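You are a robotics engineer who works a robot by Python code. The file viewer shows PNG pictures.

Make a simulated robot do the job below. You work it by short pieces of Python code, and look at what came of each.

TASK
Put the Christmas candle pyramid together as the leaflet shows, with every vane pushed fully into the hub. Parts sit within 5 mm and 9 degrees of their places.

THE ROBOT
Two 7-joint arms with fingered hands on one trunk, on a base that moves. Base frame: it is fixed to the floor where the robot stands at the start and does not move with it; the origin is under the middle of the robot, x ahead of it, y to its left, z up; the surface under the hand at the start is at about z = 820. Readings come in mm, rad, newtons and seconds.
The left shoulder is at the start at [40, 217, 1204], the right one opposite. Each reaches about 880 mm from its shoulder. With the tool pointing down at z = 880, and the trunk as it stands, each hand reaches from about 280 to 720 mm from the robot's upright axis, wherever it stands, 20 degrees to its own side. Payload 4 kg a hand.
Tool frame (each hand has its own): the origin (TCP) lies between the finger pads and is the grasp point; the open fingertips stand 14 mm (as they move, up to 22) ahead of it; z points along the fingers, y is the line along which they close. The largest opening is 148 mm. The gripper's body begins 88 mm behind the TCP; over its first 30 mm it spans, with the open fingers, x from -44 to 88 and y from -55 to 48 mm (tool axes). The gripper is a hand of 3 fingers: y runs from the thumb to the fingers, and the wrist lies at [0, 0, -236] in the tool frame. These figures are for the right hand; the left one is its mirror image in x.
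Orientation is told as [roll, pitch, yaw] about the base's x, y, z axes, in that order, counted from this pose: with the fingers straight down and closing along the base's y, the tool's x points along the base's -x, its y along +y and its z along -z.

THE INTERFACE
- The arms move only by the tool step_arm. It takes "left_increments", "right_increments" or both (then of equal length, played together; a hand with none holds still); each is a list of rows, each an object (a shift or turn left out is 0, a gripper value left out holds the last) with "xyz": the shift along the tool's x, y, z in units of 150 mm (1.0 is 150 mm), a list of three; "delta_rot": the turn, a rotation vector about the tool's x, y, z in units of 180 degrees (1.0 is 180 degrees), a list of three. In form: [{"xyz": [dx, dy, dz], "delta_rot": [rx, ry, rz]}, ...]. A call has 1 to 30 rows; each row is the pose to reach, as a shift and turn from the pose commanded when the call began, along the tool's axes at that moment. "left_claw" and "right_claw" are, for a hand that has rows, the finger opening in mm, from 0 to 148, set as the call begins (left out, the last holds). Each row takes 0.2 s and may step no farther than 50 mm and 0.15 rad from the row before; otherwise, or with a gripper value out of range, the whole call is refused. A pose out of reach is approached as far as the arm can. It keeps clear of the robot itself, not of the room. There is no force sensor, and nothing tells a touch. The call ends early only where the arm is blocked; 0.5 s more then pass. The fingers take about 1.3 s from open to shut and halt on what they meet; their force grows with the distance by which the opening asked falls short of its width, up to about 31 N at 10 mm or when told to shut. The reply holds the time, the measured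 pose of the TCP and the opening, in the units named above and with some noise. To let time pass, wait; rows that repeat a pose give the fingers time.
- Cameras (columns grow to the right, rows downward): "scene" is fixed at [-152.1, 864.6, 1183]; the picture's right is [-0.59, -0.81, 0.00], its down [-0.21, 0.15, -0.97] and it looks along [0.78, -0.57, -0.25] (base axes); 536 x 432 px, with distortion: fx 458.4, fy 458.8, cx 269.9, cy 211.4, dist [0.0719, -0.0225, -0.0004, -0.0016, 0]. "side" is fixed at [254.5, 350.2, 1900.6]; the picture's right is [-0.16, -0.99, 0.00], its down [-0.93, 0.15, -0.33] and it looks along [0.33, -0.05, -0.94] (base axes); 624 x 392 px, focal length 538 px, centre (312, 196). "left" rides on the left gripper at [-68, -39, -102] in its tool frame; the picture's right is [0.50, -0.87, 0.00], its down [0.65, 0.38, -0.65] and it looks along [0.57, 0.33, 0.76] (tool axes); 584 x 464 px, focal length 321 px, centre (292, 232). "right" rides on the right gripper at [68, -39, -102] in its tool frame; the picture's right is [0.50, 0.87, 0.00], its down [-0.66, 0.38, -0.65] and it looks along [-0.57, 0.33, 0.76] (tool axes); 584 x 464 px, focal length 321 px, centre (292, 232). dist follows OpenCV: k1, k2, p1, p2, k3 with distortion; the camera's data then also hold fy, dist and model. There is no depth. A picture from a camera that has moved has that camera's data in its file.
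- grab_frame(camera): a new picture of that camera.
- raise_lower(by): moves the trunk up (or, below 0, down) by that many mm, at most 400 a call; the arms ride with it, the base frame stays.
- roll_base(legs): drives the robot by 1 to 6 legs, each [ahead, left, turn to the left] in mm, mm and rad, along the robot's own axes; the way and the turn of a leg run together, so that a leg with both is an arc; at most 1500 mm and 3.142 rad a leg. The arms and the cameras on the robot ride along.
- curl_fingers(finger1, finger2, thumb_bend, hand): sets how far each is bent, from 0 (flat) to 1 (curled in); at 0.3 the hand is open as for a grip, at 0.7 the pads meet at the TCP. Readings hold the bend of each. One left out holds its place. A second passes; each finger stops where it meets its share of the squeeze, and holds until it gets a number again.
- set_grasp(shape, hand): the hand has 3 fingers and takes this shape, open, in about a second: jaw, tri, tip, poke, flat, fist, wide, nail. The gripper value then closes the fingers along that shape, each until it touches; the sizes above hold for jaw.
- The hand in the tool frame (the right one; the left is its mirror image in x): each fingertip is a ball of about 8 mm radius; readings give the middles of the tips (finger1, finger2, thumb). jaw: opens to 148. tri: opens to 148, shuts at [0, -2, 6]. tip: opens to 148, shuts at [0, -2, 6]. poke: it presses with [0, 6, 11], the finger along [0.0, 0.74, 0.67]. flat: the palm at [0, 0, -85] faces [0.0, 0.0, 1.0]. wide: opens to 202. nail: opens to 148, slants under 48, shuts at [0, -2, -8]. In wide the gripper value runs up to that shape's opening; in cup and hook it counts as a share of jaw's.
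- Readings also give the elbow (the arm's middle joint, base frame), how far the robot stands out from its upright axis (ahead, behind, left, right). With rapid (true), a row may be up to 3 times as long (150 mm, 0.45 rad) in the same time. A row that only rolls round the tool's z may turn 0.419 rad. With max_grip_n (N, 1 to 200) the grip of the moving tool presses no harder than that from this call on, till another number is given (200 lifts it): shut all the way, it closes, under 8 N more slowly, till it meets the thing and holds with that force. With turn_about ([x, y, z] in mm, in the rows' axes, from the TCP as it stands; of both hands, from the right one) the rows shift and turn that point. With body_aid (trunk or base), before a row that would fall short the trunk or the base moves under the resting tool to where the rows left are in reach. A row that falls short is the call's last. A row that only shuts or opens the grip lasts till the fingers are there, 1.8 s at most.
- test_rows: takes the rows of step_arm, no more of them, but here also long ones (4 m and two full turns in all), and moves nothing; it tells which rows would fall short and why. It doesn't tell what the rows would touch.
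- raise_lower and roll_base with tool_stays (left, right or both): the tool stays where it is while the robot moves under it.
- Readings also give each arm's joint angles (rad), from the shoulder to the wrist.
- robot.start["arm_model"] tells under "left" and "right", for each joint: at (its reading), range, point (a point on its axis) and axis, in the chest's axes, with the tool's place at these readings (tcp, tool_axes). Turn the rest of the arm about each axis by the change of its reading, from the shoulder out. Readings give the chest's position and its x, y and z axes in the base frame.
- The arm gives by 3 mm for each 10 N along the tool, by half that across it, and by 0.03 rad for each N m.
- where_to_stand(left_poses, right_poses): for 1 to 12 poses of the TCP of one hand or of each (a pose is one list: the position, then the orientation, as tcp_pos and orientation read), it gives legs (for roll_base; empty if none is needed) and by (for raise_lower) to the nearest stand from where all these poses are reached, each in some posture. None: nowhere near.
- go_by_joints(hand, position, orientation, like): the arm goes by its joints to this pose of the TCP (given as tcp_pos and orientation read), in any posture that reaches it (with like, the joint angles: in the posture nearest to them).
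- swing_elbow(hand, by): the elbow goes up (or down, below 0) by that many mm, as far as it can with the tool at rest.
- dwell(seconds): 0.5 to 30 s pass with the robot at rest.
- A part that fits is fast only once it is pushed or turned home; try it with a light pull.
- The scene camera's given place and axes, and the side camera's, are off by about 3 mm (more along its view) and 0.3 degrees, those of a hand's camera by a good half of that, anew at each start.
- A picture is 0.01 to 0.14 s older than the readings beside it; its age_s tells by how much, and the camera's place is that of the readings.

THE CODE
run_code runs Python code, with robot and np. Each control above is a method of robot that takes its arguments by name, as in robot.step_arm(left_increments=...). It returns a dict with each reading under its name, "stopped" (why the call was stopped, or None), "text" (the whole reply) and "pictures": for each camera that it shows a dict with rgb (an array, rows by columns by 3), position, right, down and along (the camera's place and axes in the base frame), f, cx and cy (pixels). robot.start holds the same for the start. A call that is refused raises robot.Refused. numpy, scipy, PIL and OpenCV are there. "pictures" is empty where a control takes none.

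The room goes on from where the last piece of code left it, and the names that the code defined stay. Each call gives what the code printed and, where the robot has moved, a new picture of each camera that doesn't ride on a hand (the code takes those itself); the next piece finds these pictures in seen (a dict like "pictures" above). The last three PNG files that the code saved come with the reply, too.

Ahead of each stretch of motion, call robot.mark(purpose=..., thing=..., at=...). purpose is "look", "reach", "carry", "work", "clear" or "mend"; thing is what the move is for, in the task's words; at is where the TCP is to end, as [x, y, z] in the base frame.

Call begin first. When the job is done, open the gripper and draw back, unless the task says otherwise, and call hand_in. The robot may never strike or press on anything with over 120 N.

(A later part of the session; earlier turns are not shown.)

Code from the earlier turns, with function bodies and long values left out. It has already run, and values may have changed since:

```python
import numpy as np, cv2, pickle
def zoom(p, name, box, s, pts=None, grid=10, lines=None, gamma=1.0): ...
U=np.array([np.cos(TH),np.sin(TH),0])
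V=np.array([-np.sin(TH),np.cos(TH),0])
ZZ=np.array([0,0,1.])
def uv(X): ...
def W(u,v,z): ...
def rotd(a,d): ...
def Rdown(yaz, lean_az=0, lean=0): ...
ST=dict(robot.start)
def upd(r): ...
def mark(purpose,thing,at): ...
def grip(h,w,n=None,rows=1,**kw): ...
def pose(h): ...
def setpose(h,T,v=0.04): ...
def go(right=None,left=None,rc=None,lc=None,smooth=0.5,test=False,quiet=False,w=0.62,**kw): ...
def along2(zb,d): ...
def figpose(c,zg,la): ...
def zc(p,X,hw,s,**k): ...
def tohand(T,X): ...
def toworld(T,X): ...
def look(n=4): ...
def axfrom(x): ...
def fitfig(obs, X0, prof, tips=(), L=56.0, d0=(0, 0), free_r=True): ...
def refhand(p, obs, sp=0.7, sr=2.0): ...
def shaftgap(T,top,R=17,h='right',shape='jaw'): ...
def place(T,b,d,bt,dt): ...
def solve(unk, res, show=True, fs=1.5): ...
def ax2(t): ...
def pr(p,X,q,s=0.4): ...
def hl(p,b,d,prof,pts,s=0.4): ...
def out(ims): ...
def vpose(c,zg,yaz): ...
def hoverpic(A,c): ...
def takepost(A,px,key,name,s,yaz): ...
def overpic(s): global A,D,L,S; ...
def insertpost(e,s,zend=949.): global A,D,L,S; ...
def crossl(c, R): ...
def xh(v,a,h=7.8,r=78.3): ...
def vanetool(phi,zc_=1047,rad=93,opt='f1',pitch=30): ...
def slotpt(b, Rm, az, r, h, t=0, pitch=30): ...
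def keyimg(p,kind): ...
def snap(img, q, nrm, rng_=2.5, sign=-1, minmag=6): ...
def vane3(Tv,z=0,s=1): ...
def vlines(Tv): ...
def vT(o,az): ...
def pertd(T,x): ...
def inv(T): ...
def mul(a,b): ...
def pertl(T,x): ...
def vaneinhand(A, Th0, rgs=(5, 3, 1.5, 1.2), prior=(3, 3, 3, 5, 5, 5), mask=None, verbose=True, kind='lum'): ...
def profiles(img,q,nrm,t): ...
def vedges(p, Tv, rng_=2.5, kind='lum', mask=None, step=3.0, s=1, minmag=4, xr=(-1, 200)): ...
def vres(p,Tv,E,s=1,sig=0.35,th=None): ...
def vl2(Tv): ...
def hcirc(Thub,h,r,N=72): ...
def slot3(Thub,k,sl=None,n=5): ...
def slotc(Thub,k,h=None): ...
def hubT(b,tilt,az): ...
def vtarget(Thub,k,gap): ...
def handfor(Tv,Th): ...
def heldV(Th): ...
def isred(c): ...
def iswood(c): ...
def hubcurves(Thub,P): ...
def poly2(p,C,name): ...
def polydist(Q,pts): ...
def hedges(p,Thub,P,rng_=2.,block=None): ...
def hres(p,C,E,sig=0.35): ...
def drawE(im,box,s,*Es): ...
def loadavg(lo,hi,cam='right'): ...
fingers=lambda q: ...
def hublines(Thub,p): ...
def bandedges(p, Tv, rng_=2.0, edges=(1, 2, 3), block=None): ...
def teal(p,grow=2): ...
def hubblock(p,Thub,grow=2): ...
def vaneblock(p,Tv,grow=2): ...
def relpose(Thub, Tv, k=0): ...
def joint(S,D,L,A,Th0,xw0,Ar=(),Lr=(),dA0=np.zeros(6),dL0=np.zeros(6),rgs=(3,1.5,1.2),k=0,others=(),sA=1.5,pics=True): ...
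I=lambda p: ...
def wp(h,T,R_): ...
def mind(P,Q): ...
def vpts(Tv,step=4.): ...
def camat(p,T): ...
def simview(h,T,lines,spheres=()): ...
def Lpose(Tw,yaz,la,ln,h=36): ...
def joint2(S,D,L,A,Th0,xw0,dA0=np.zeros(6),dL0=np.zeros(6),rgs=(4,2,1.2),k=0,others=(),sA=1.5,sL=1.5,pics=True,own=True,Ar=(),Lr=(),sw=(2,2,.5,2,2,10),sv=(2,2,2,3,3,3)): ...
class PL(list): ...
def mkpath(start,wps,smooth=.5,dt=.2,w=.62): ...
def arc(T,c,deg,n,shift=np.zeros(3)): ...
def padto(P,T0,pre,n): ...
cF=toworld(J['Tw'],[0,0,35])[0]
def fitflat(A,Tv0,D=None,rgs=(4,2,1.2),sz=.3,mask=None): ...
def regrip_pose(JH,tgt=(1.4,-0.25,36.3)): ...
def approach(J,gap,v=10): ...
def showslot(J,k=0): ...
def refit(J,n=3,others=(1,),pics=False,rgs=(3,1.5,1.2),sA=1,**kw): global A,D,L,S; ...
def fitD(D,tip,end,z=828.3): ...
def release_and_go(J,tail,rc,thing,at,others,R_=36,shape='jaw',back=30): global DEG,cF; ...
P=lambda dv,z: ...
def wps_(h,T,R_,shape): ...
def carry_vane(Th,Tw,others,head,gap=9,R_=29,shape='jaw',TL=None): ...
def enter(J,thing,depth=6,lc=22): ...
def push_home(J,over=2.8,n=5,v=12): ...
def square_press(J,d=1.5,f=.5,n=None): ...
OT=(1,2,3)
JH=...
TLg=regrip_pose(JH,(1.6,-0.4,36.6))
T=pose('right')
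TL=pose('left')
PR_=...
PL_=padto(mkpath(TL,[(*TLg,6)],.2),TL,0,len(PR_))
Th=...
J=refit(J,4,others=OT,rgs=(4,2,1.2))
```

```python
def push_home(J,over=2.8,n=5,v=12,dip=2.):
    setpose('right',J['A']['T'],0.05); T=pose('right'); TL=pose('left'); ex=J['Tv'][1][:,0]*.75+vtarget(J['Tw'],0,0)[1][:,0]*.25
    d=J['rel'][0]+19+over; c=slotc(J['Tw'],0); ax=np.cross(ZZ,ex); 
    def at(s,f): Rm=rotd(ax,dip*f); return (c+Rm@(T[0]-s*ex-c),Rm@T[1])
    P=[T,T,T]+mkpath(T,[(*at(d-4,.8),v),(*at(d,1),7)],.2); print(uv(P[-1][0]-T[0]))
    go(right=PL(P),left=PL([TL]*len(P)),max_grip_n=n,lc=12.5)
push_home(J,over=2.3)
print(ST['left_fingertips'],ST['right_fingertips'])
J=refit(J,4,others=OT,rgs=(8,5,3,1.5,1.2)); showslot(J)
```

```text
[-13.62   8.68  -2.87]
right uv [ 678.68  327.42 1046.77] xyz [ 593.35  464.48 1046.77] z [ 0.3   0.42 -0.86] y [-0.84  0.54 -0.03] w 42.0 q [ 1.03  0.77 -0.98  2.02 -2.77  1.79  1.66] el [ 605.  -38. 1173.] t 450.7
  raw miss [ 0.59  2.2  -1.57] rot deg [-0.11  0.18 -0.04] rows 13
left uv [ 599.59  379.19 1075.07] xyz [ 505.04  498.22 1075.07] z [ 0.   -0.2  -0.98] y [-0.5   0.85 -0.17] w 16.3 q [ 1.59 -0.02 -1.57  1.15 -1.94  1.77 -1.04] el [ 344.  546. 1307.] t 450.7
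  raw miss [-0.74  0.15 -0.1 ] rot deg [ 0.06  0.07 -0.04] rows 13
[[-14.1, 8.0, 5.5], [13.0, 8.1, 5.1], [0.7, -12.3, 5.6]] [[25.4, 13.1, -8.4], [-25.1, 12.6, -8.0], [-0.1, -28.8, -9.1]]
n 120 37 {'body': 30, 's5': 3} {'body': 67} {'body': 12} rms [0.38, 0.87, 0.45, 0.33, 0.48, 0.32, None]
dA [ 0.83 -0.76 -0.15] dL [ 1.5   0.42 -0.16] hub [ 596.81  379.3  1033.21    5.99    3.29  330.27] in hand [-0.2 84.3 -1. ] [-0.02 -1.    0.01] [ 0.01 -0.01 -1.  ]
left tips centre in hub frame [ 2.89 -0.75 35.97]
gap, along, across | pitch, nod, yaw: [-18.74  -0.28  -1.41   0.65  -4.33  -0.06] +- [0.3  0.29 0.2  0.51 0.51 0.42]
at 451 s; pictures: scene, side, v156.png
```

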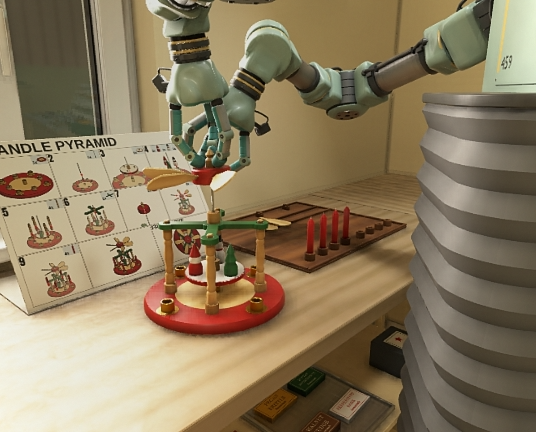

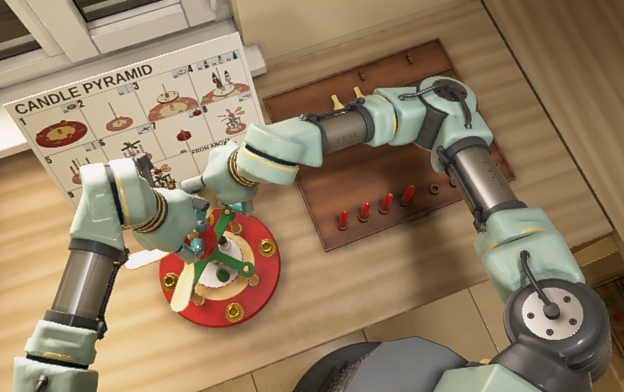

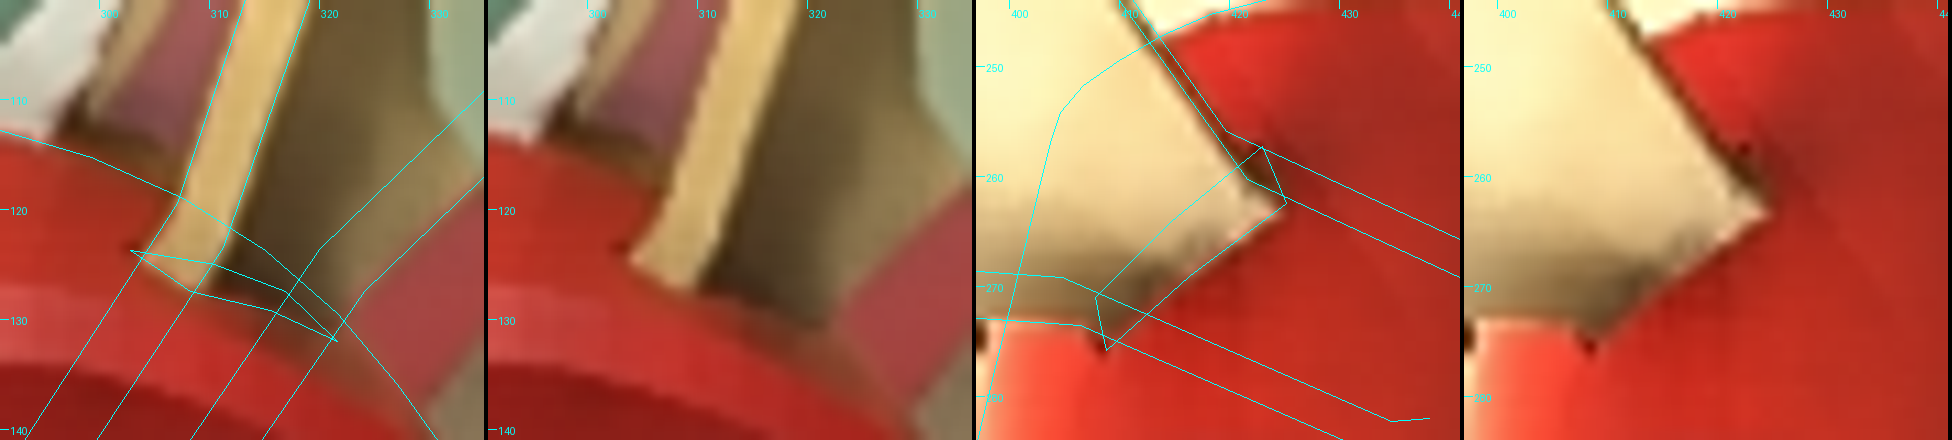

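```python
Pv,Rv=vpose(W(791,-42,0),835.2,120)
tail=[(W(760,130,1000),Rdown(138,240,14),230),(Pv+[0,0,45],Rv,170)]
PR_,PL_=release_and_go(J,tail,80,'fifth vane',Pv,OT,R_=48)
if go(right=PR_,left=PL_,test=True):
    mark('reach','fifth vane (left hand turns the hub)',Pv)
    go(right=PR_,left=PL_,rc=80)
    upd(robot.set_grasp(shape='jaw',hand='right'))
    S,D,L,A=look(6)
    Tv2=vT(W(874.5,-36,835),180); Tv1=vT(W(874.5,19,835),180)
    out([zoom(A,None,(120,40,460,340),3,lines=vlines(Tv2)+vlines(Tv1)),zoom(L,None,(150,0,450,300),3)])
```

```text
hands 16.3 own vane [13.2, 13.2, 12.5, 10.8, 12.7, 19.2, 24.5, 41.2, 77.1, 114.8]
other vanes [30.4, 30.4, 32.5, 39.1, 53.0, 75.4, 102.0, 134.0, 174.9, 217.0, 258.5, 296.7, 329.7, 351.8]
clear: [(('hand', 'hubm'), 33, 0), (('hand', 'table'), 38, 15), (('hand', 'qA'), 40, 0), (('hand', 'armA62'), 45, 0), (('hand', 'armA45'), 50, 0)] q [ 1.03  1.22 -1.39  1.29 -2.07  1.43  1.32] err 0.0
19 rows: ok
right uv [792.53 -38.68 884.93] xyz [782.58 131.04 884.93] z [-0.01 -0.   -1.  ] y [-0.51  0.86  0.  ] w 80.0 q [ 0.75  1.18 -0.95  1.3  -2.29  1.62  1.22] el [ 555. -181. 1192.] t 456.2
  raw miss [ 1.54  3.34 -1.28] rot deg [-0.01  0.35  0.46] rows 19
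left uv [ 599.12  381.06 1074.82] xyz [ 504.19  499.94 1074.82] z [ 0.18 -0.1  -0.98] y [-0.98 -0.   -0.18] w 15.3 q [ 1.53  0.05 -1.48  1.41 -2.21  1.74  0.21] el [ 329.  571. 1287.] t 456.2
  raw miss [-1.69 -0.9  -0.1 ] rot deg [ 0.01 -0.22 -0.8 ] rows 19
at 457 s; pictures: scene, side, v157.png
```

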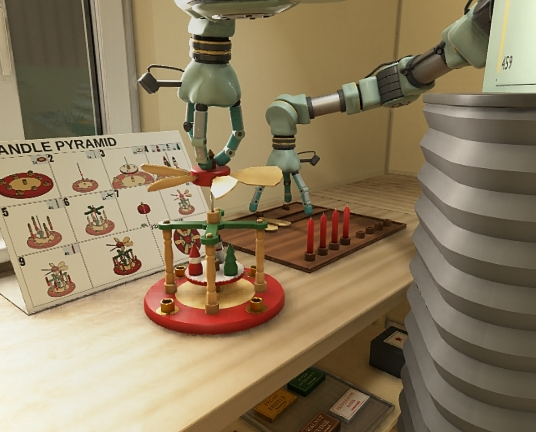

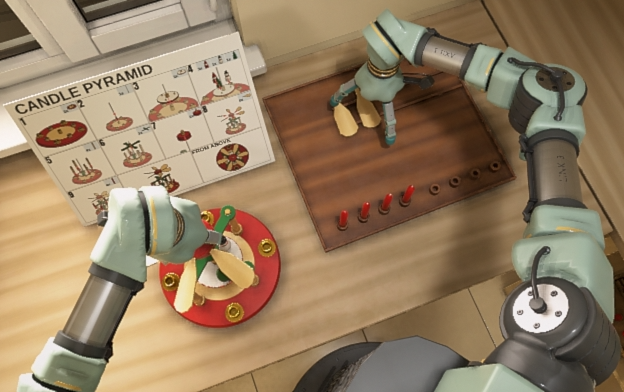

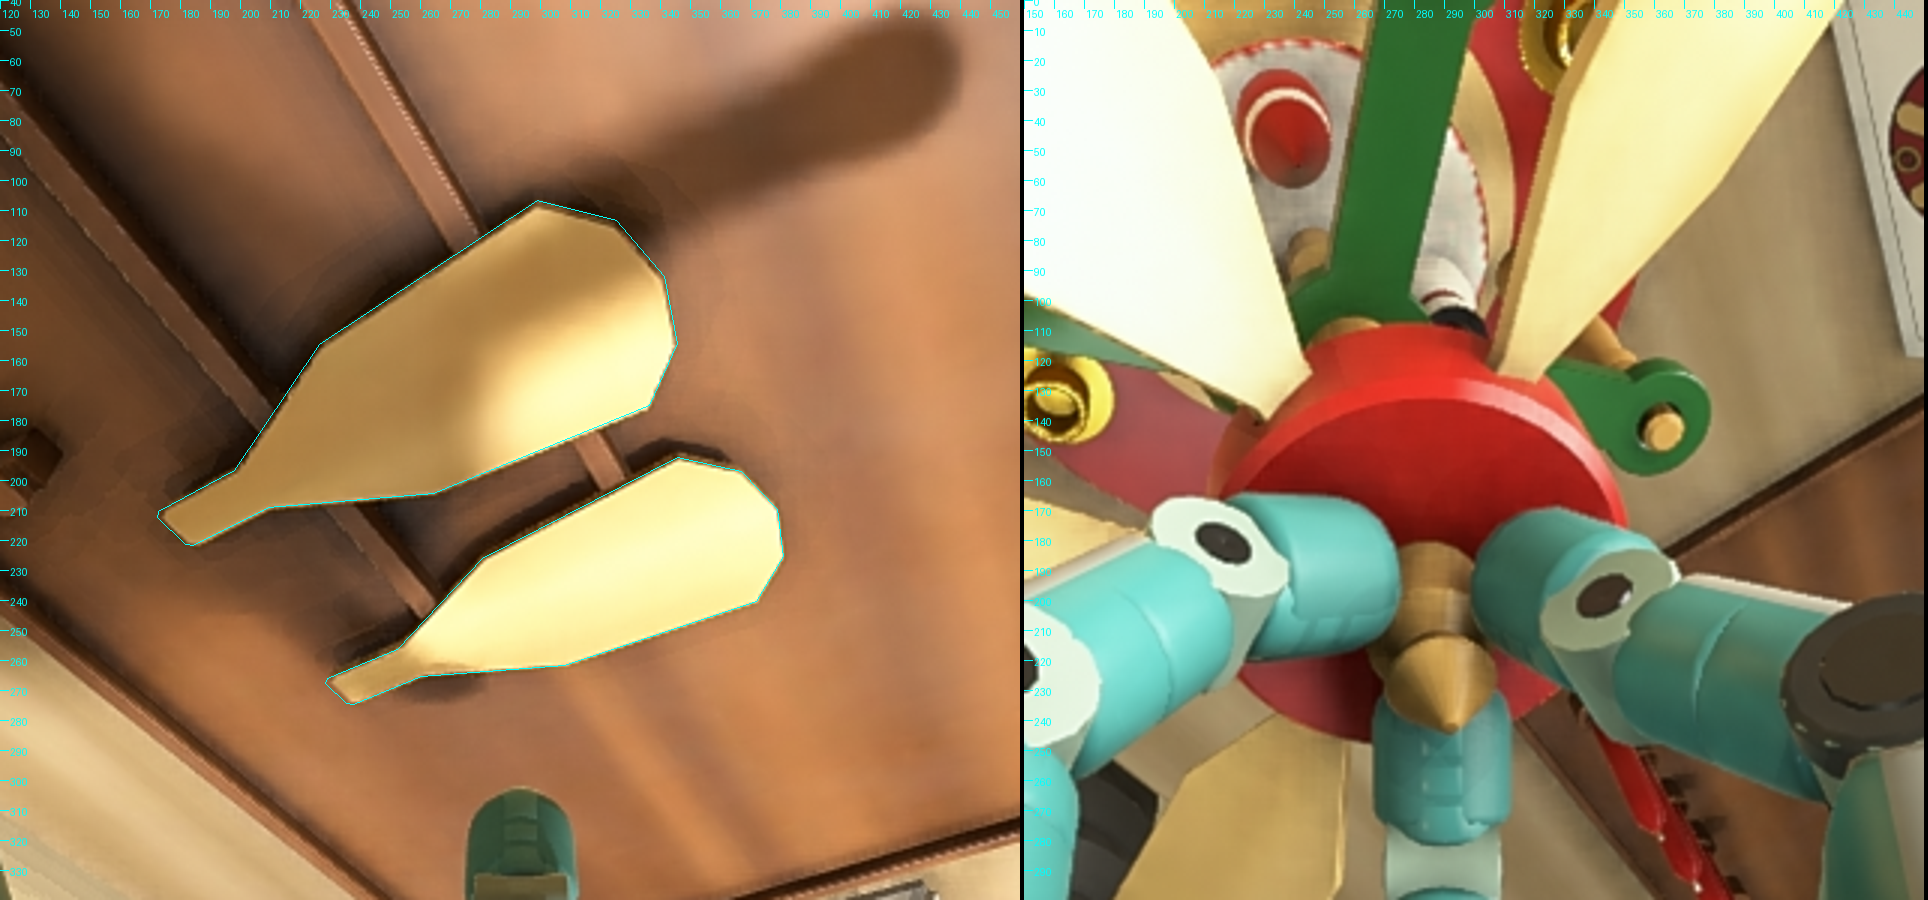

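```python
Tv2,A_=fitflat(A,Tv2,D,rgs=(5,3,1.5,1.2),sz=.2); Tv1,_=fitflat(A_,Tv1,None,rgs=(5,3,1.5,1.2),sz=.2)
setpose('right',A_['T'],0.1); T=pose('right'); TL=pose('left')
cc=Tv2[0]+83*Tv2[1][:,0]-12.3*V; Rv=Rdown(120)
PR_=mkpath(T,[(np.r_[cc[:2],853],Rv,40)],.3)
PL_=[TL,(TL[0]+2*ZZ,TL[1])]+arc((TL[0]+4*ZZ,TL[1]),cF,-DEG,9); n=max(len(PR_),len(PL_))
go(right=padto(PR_,T,0,n),left=padto(PL_,TL,0,n),rc=74,lc=30,max_grip_n=10)
S,D,L,A=look(4); print(ST['right_fingertips'])
Tv2,A_=fitflat(A,Tv2,None,rgs=(3,1.5,1.2),sz=.05); Tv1,_=fitflat(A_,Tv1,None,rgs=(3,1.5,1.2),sz=.05)
print([uv(x).round(1) for x in toworld(A_['T'],np.array(ST['right_fingertips']))],uv(A_['T'][0]))
out([zoom(A_,None,(120,60,460,340),3,lines=vlines(Tv2)+vlines(Tv1)),zoom(L,None,(150,0,450,300),3)])
```

```text
edges 100 21 rms [np.float64(0.15), np.float64(0.31)] tang tip [874.79 -35.94 834.82] az 180.0 hand corr [-0.59 -1.4   1.84] [-0.1 -0.3  0.2]
edges 142 0 rms [np.float64(0.16)] tang tip [874.85  20.74 834.87] az 180.0 hand corr [-0.02 -0.1   1.75] [ 0.  -0.2 -0. ]
right uv [792.65 -46.95 852.94] xyz [784.45 122.98 852.94] z [ 0. -0. -1.] y [-0.5   0.87 -0.  ] w 74.0 q [ 0.7   1.14 -0.94  1.24 -2.28  1.53  1.22] el [ 556. -177. 1177.] t 459.8
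  raw miss [ 1.66  2.54 -0.12] rot deg [-0.   -0.16  0.14] rows 11
left uv [ 599.31  382.01 1079.16] xyz [ 504.17  500.91 1079.16] z [ 0.   -0.2  -0.98] y [-0.5   0.85 -0.18] w 31.1 q [ 1.61 -0.02 -1.58  1.15 -1.91  1.77 -1.05] el [ 340.  548. 1309.] t 459.8
  raw miss [-0.3   1.31  0.38] rot deg [ 0.23  0.15 -0.05] rows 11
[[39.2, 23.4, 6.1], [-37.4, 22.8, 5.2], [0.3, -44.4, 5.6]]
edges 178 0 rms [np.float64(0.16)] tang tip [874.45 -35.36 834.71] az 180.2 hand corr [ 0.02 -0.02  0.28] [-0.1 -0.3 -0. ]
edges 138 0 rms [np.float64(0.22)] tang tip [873.91  20.23 834.86] az 180.1 hand corr [0.06 0.04 0.42] [-0.2 -0.1 -0. ]
[array([747. , -46.4, 847. ]), array([813.6,  -8.5, 848. ]), array([814.7, -85.6, 847.7])] [792.67 -46.98 853.22]
at 460 s; pictures: scene, side, v158.png
```

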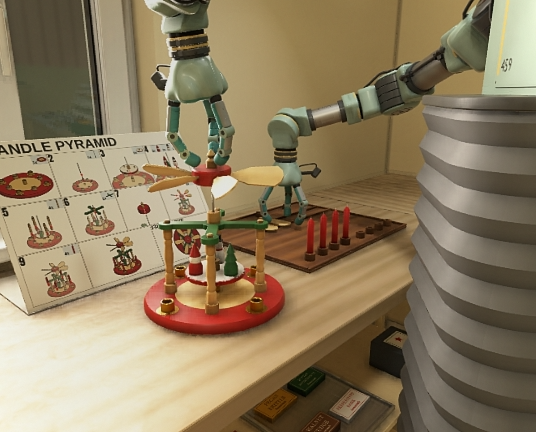

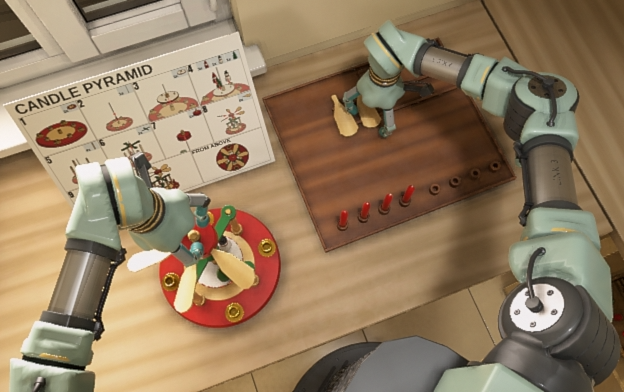

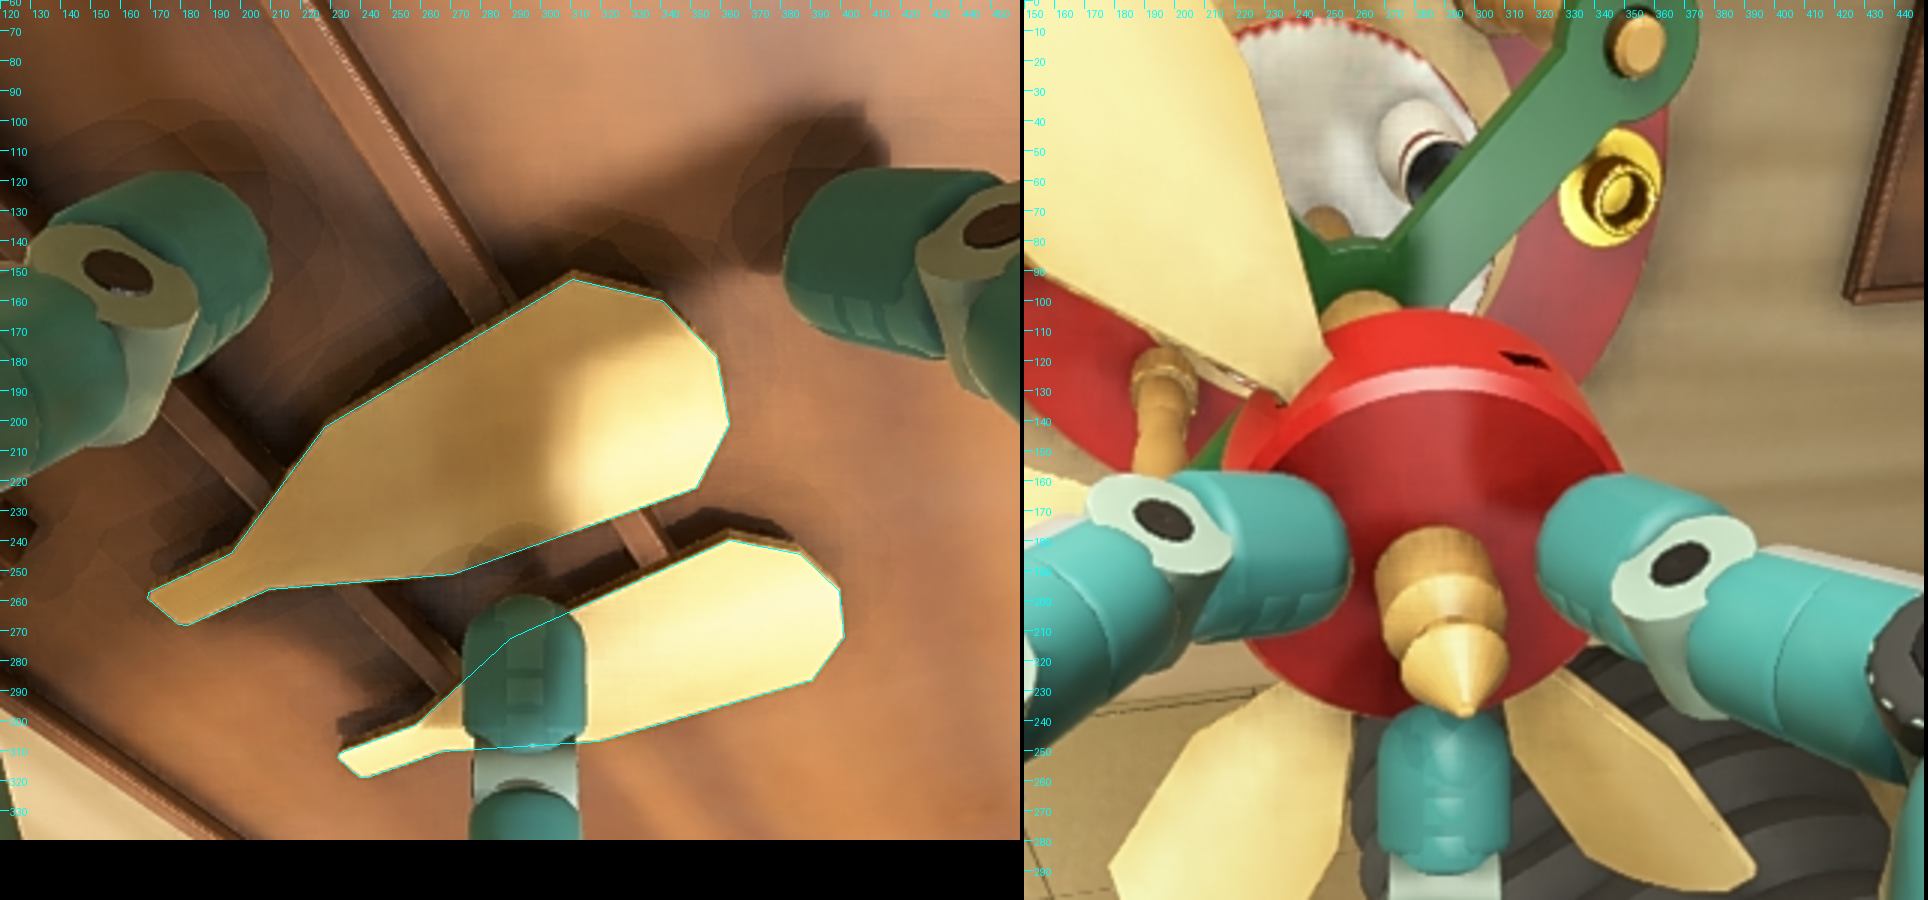

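```python
setpose('right',A_['T'],0.1); T=pose('right')
go(right=[(np.r_[(T[0]-.3*V-1*U)[:2],841.0],T[1],18)],smooth=.2)
grip('right',38,3)
S,D,L,A=look(4); tA=teal(A,3)
Th,E,tc=vaneinhand(A,(np.array([-73.5,-41.5,6.5]),np.array([[.866,.5,0],[.5,-.866,0],[0,0,-1]])),rgs=(10,6,3,1.5,1.2),mask=lambda q:not tA(q[None])[0])
out([zoom(tc,None,(120,90,460,340),4,lines=vlines(Th))])
```

```text
right uv [792.05 -47.09 841.03] xyz [783.9  122.72 841.03] z [ 0.  0. -1.] y [-0.5   0.87 -0.  ] w 74.1 q [ 0.68  1.13 -0.93  1.21 -2.27  1.51  1.22] el [ 555. -175. 1171.] t 460.9
  raw miss [1.04 0.51 0.08] rot deg [ 0.03 -0.01  0.07] rows 5
right width 42.8 tips [[26.9, 15.5, 6.2], [-26.1, 16.0, 5.5], [-0.7, -28.4, 5.7]] bend [0.58, 0.58, 0.59] t 462.3
edges 151 rms px 0.17 tang tip [-74.7 -35.5   6.9] x=84 at [0.9 1.1 6.8] along [ 0.9   0.44 -0.  ] up [ 0. -0. -1.] sd [0.14 0.27 0.48 0.56 0.28 0.17]
at 462 s; pictures: scene, side, v159.png
```

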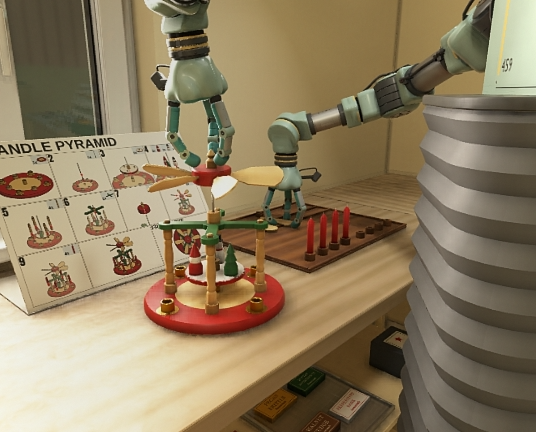

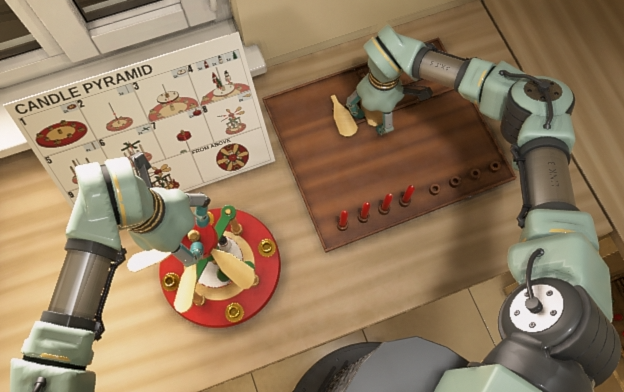

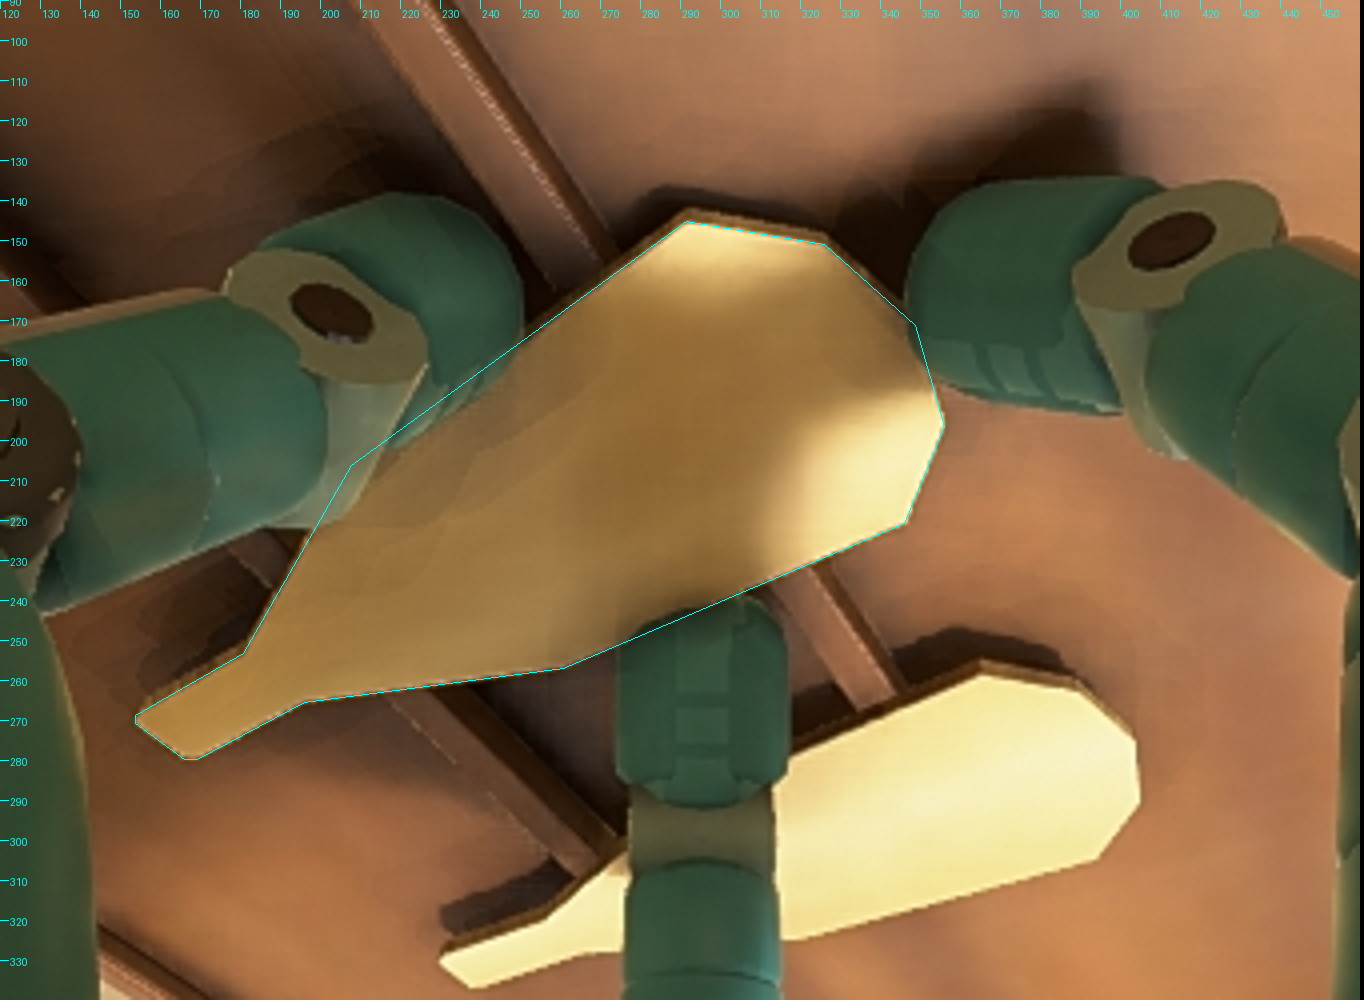

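```python
OT=(1,2,3,4)
JH=joint2(S,D,L,A,Th,np.array([599,377,1032.5,-3,5,328.]),own=False,others=OT,sL=1,rgs=(8,5,3,1.5,1.2),sw=(3,3,.5,4,4,10))
setpose('left',JH['L']['T'],0.1); TLg=regrip_pose(JH,(1.6,-0.4,36.6)); T=pose('right'); TL=pose('left')
PR_=carry_vane(Th,JH['Tw'],OT,[(T[0]+[0,0,14],T[1],35),(T[0]+[0,0,70]+10*V,Rdown(135),150),(W(778,95,1010),Rdown(205,240,16),240)],TL=TLg)
PL_=padto(mkpath(TL,[(*TLg,6)],.2),TL,0,len(PR_)); print(go(right=PL(PR_),left=PL_,test=True))
```

```text
n 0 0 {} {'body': 69, 'cone': 4, 'stem': 2, 's0': 23} {'body': 14} rms [None, None, None, 0.43, 0.69, 0.07, None]
dA [0. 0. 0.] dL [ 0.4  -0.26  0.12] hub [ 597.99  377.71 1032.63   -3.77    5.66  330.97] in hand [-74.7 -35.5   6.9] [ 0.9   0.44 -0.  ] [ 0. -0. -1.]
left tips centre in hub frame [ 2.72  2.18 40.65]
rows 30 hands [43.6, 42.7, 15.7] hand-vanes 37.9 vane-vanes 42.0
clear: [(('hand', 'table'), -4, 0), (('held', 'hubm'), 2, 29), (('held', 'fin'), 26, 29), (('held', 'shaft'), 33, 29), (('hand', 'hubm'), 61, 29), (('hand', 'qA'), 63, 29), (('held', 'boss'), 69, 29)] q [ 1.46  0.91 -1.55  1.97 -2.42  1.3  -0.13] err 0.0
30 rows: ok
True
at 462 s; pictures: scene, side, v160.png
```

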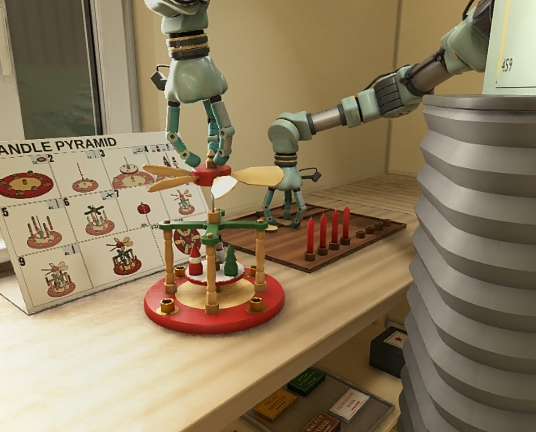

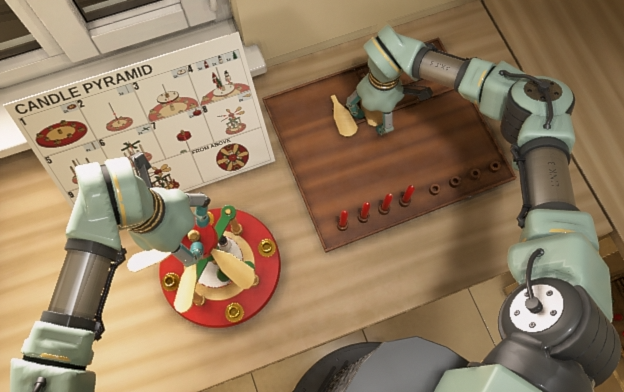

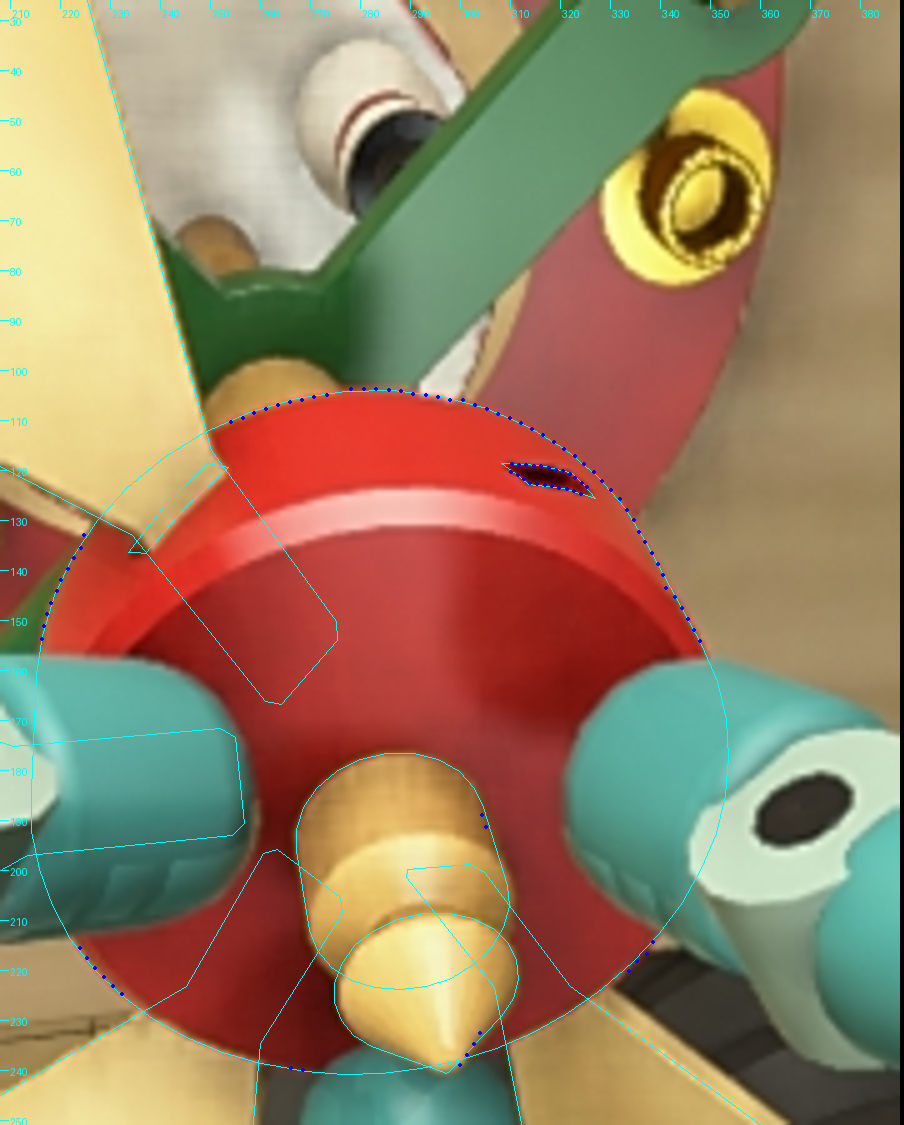

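```python
TLg=regrip_pose(JH,(2.6,-0.6,36.4)); PL_=padto(mkpath(TL,[(*TLg,6)],.2),TL,0,len(PR_))
mark('carry','fifth vane',handfor(vtarget(JH['Tw'],0,-19),Th)[0])
go(right=PL(PR_),left=PL_)
S,D,L,A=look(6); tA=teal(A,3)
Th,E,tc=vaneinhand(A,Th,rgs=(6,3,1.5,1.2),mask=lambda q:not tA(q[None])[0])
J=joint2(S,D,L,A,Th,JH['xw'],others=OT,sL=1,sA=2,rgs=(8,5,3,1.5,1.2),sw=(1,1,.5,2,2,3))
```

```text
right uv [ 701.59  315.42 1057.7 ] xyz [ 618.29  457.64 1057.7 ] z [ 0.31  0.45 -0.84] y [ 0.04 -0.89 -0.46] w 43.6 q [ 1.2   0.89 -1.19  2.   -2.57  1.54 -0.31] el [ 614.  -69. 1217.] t 468.6
  raw miss [-1.77  0.09 -2.2 ] rot deg [-0.06 -0.03 -0.1 ] rows 30
left uv [ 598.27  379.02 1074.98] xyz [ 503.8   497.77 1074.98] z [-0.   -0.2  -0.98] y [-0.5   0.85 -0.17] w 31.1 q [ 1.6  -0.02 -1.58  1.16 -1.92  1.76 -1.03] el [ 343.  551. 1307.] t 468.6
  raw miss [-0.95 -0.51 -0.06] rot deg [-0.07  0.01  0.06] rows 30
edges 123 rms px 0.41 tang tip [-75.  -36.6   7.9] x=84 at [0.4 0.5 6.2] along [ 0.9   0.44 -0.02] up [-0.02 -0.01 -1.  ] sd [0.17 0.3  0.54 0.61 0.32 0.21]
n 123 80 {'body': 42, 's0': 28, 's5': 14} {'body': 72, 'cone': 4, 'stem': 1, 's0': 25} {'body': 10} rms [0.53, 0.35, 0.27, 0.42, 0.35, 0.22, None]
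dA [ 0.51 -0.4   1.43] dL [ 0.03  0.15 -0.06] hub [ 598.19  377.63 1032.92   -2.99    7.22  330.91] in hand [-74.9 -36.6   7.7] [ 0.9   0.44 -0.02] [-0.02 -0.   -1.  ]
left tips centre in hub frame [ 2.15 -1.41 36.03]
gap, along, across | pitch, nod, yaw: [ 7.11 -0.48 -1.23  1.57 -1.1  -0.4 ] +- [0.24 0.29 0.26 0.38 0.34 0.3 ]
at 469 s; pictures: scene, side, v161.png
```

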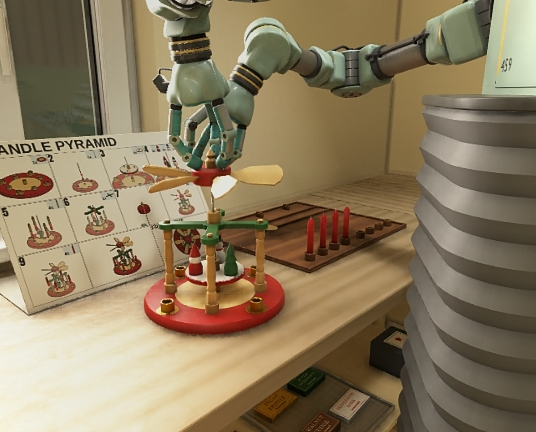

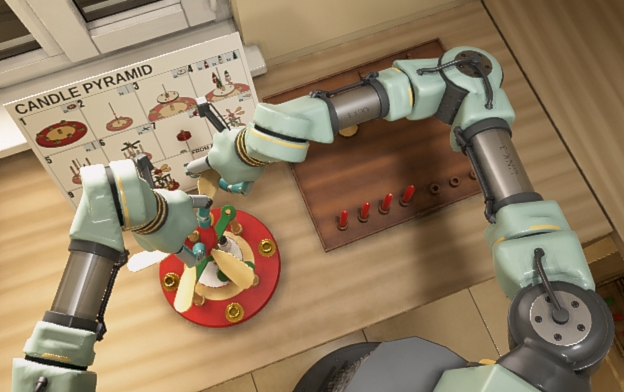

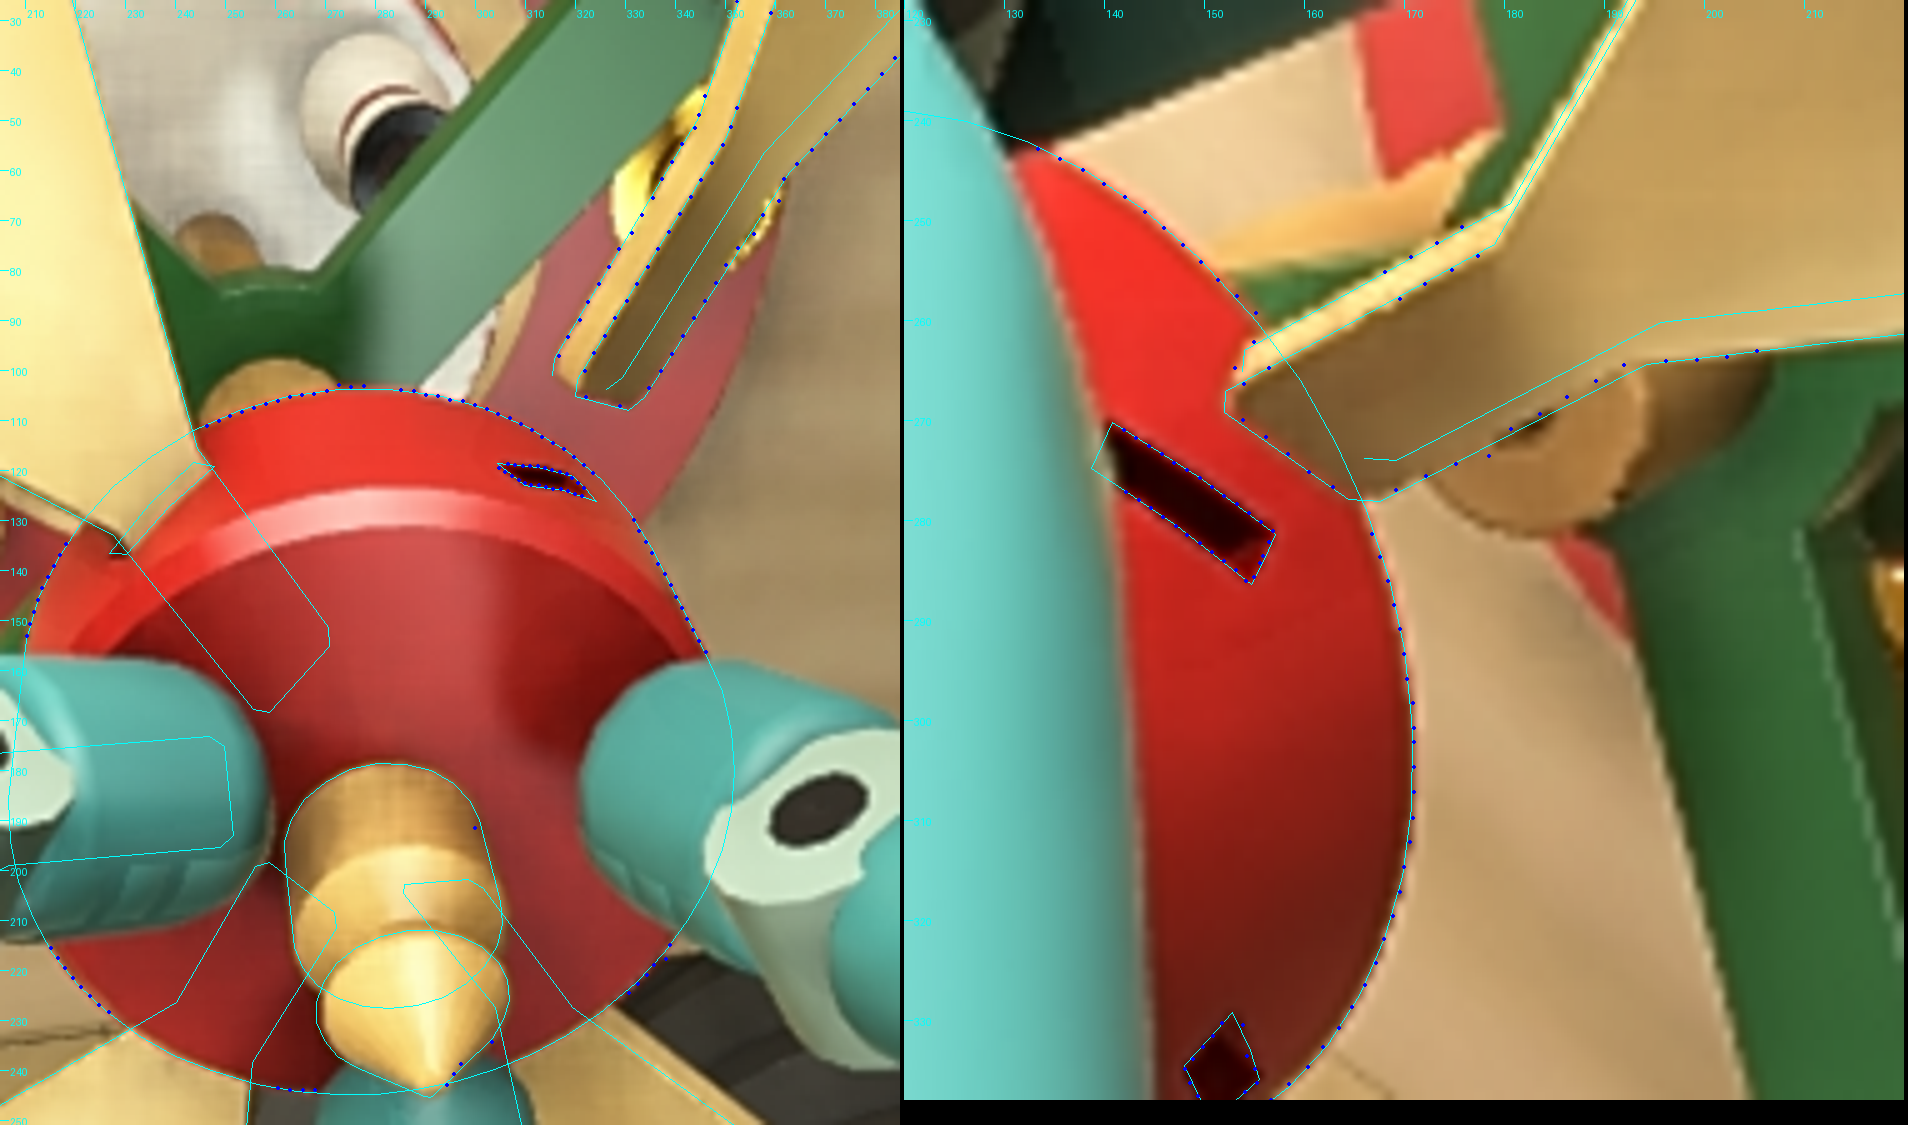

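```python
approach(J,2.0,12)
J=refit(J,4,others=OT,rgs=(4,2,1.2)); showslot(J)
```

```text
right uv [ 698.45  318.48 1058.71] xyz [ 614.57  459.96 1058.71] z [ 0.28  0.44 -0.85] y [ 0.04 -0.89 -0.45] w 43.6 q [ 1.21  0.88 -1.19  1.99 -2.54  1.55 -0.33] el [ 616.  -64. 1217.] t 469.7
  raw miss [ 0.31 -0.2  -1.53] rot deg [ 0.31 -0.4  -0.08] rows 4
n 122 86 {'body': 42, 's0': 5, 's5': 13} {'body': 65, 'cone': 6, 'stem': 1, 's0': 13} {'body': 11} rms [0.5, 0.33, 0.42, 0.53, 0.4, 0.35, None]
dA [-0.72 -0.02 -0.04] dL [0.51 0.18 0.23] hub [ 598.57  377.58 1032.9    -3.      7.33  331.14] in hand [-74.6 -37.2   6.9] [ 0.9   0.45 -0.01] [-0.02  0.01 -1.  ]
left tips centre in hub frame [ 2.13 -1.5  36.33]
gap, along, across | pitch, nod, yaw: [ 1.2   0.01  0.68  0.55  0.13 -0.63] +- [0.28 0.29 0.29 0.37 0.36 0.28]
at 470 s; pictures: scene, side, v162.png
```

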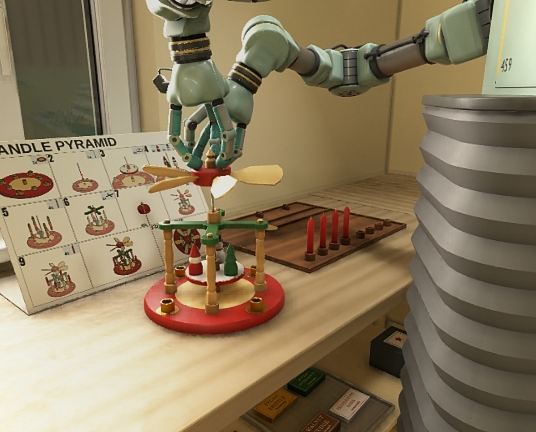

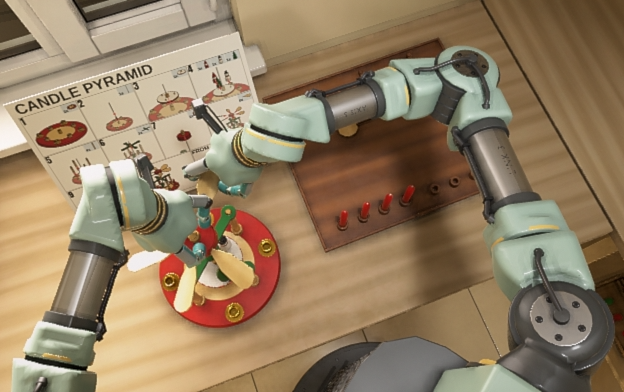

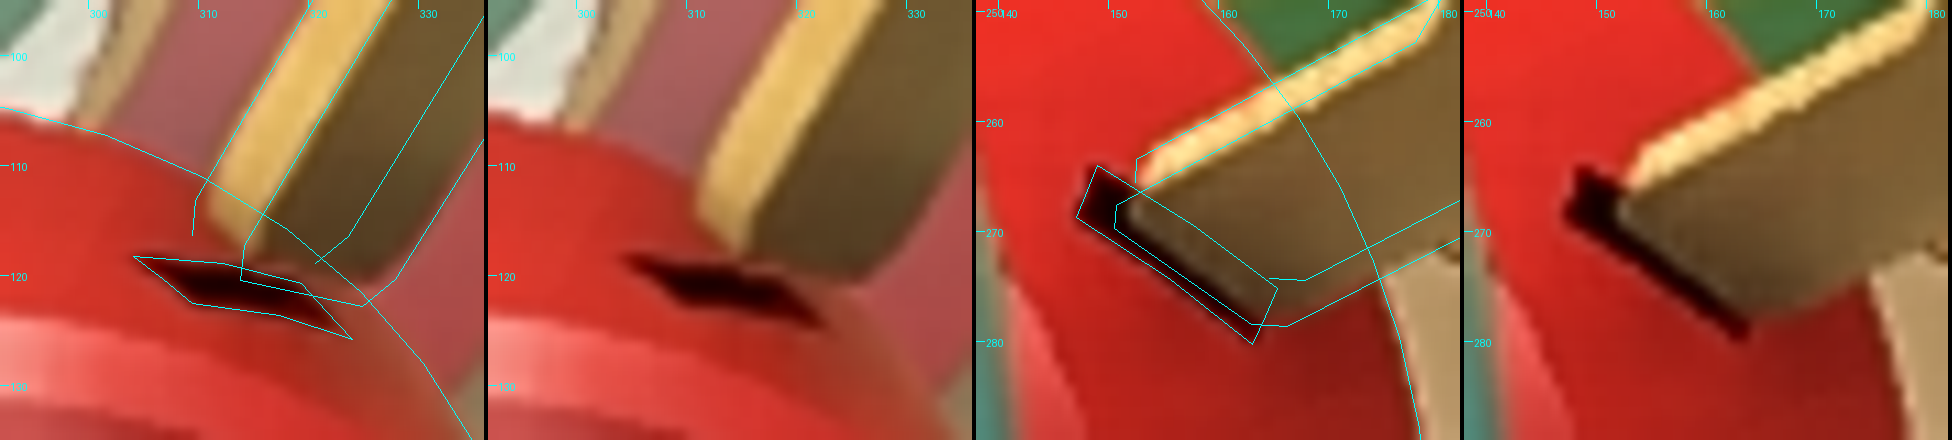

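```python
en=vtarget(J['Tw'],0,0)[1][:,2]; J['Tw']=(J['Tw'][0]+0.25*en,J['Tw'][1])
enter(J,'fifth vane',lc=26)
J=refit(J,4,others=OT,rgs=(4,2,1.2)); showslot(J)
```

```text
right uv [ 692.05  322.94 1058.09] xyz [ 607.37  462.95 1058.09] z [ 0.28  0.43 -0.86] y [ 0.05 -0.9  -0.44] w 43.6 q [ 1.23  0.86 -1.21  1.99 -2.56  1.58 -0.33] el [ 619.  -58. 1218.] t 471.3
  raw miss [ 0.65  0.61 -1.5 ] rot deg [-0.19 -0.23  0.17] rows 7
left uv [ 597.95  378.88 1074.97] xyz [ 503.51  497.56 1074.97] z [-0.   -0.2  -0.98] y [-0.5   0.85 -0.17] w 26.2 q [ 1.6  -0.02 -1.58  1.16 -1.92  1.76 -1.03] el [ 343.  551. 1307.] t 471.3
  raw miss [-0.42 -0.15  0.02] rot deg [0.   0.03 0.01] rows 7
n 121 67 {'body': 43, 's5': 12} {'body': 62, 'cone': 2, 'stem': 2} {'body': 11} rms [0.43, 0.39, 0.28, 0.47, 0.63, 0.29, None]
dA [ 0.12 -0.31  0.07] dL [0.48 0.13 0.02] hub [ 598.06  377.86 1032.75   -2.3     7.53  330.58] in hand [-74.7 -37.    7.1] [ 0.9   0.45 -0.01] [-0.02  0.   -1.  ]
left tips centre in hub frame [ 2.42 -1.84 36.24]
gap, along, across | pitch, nod, yaw: [-5.18 -0.33 -0.26  0.08  0.05  0.82] +- [0.3  0.36 0.34 0.41 0.48 0.36]
at 471 s; pictures: scene, side, v163.png
```

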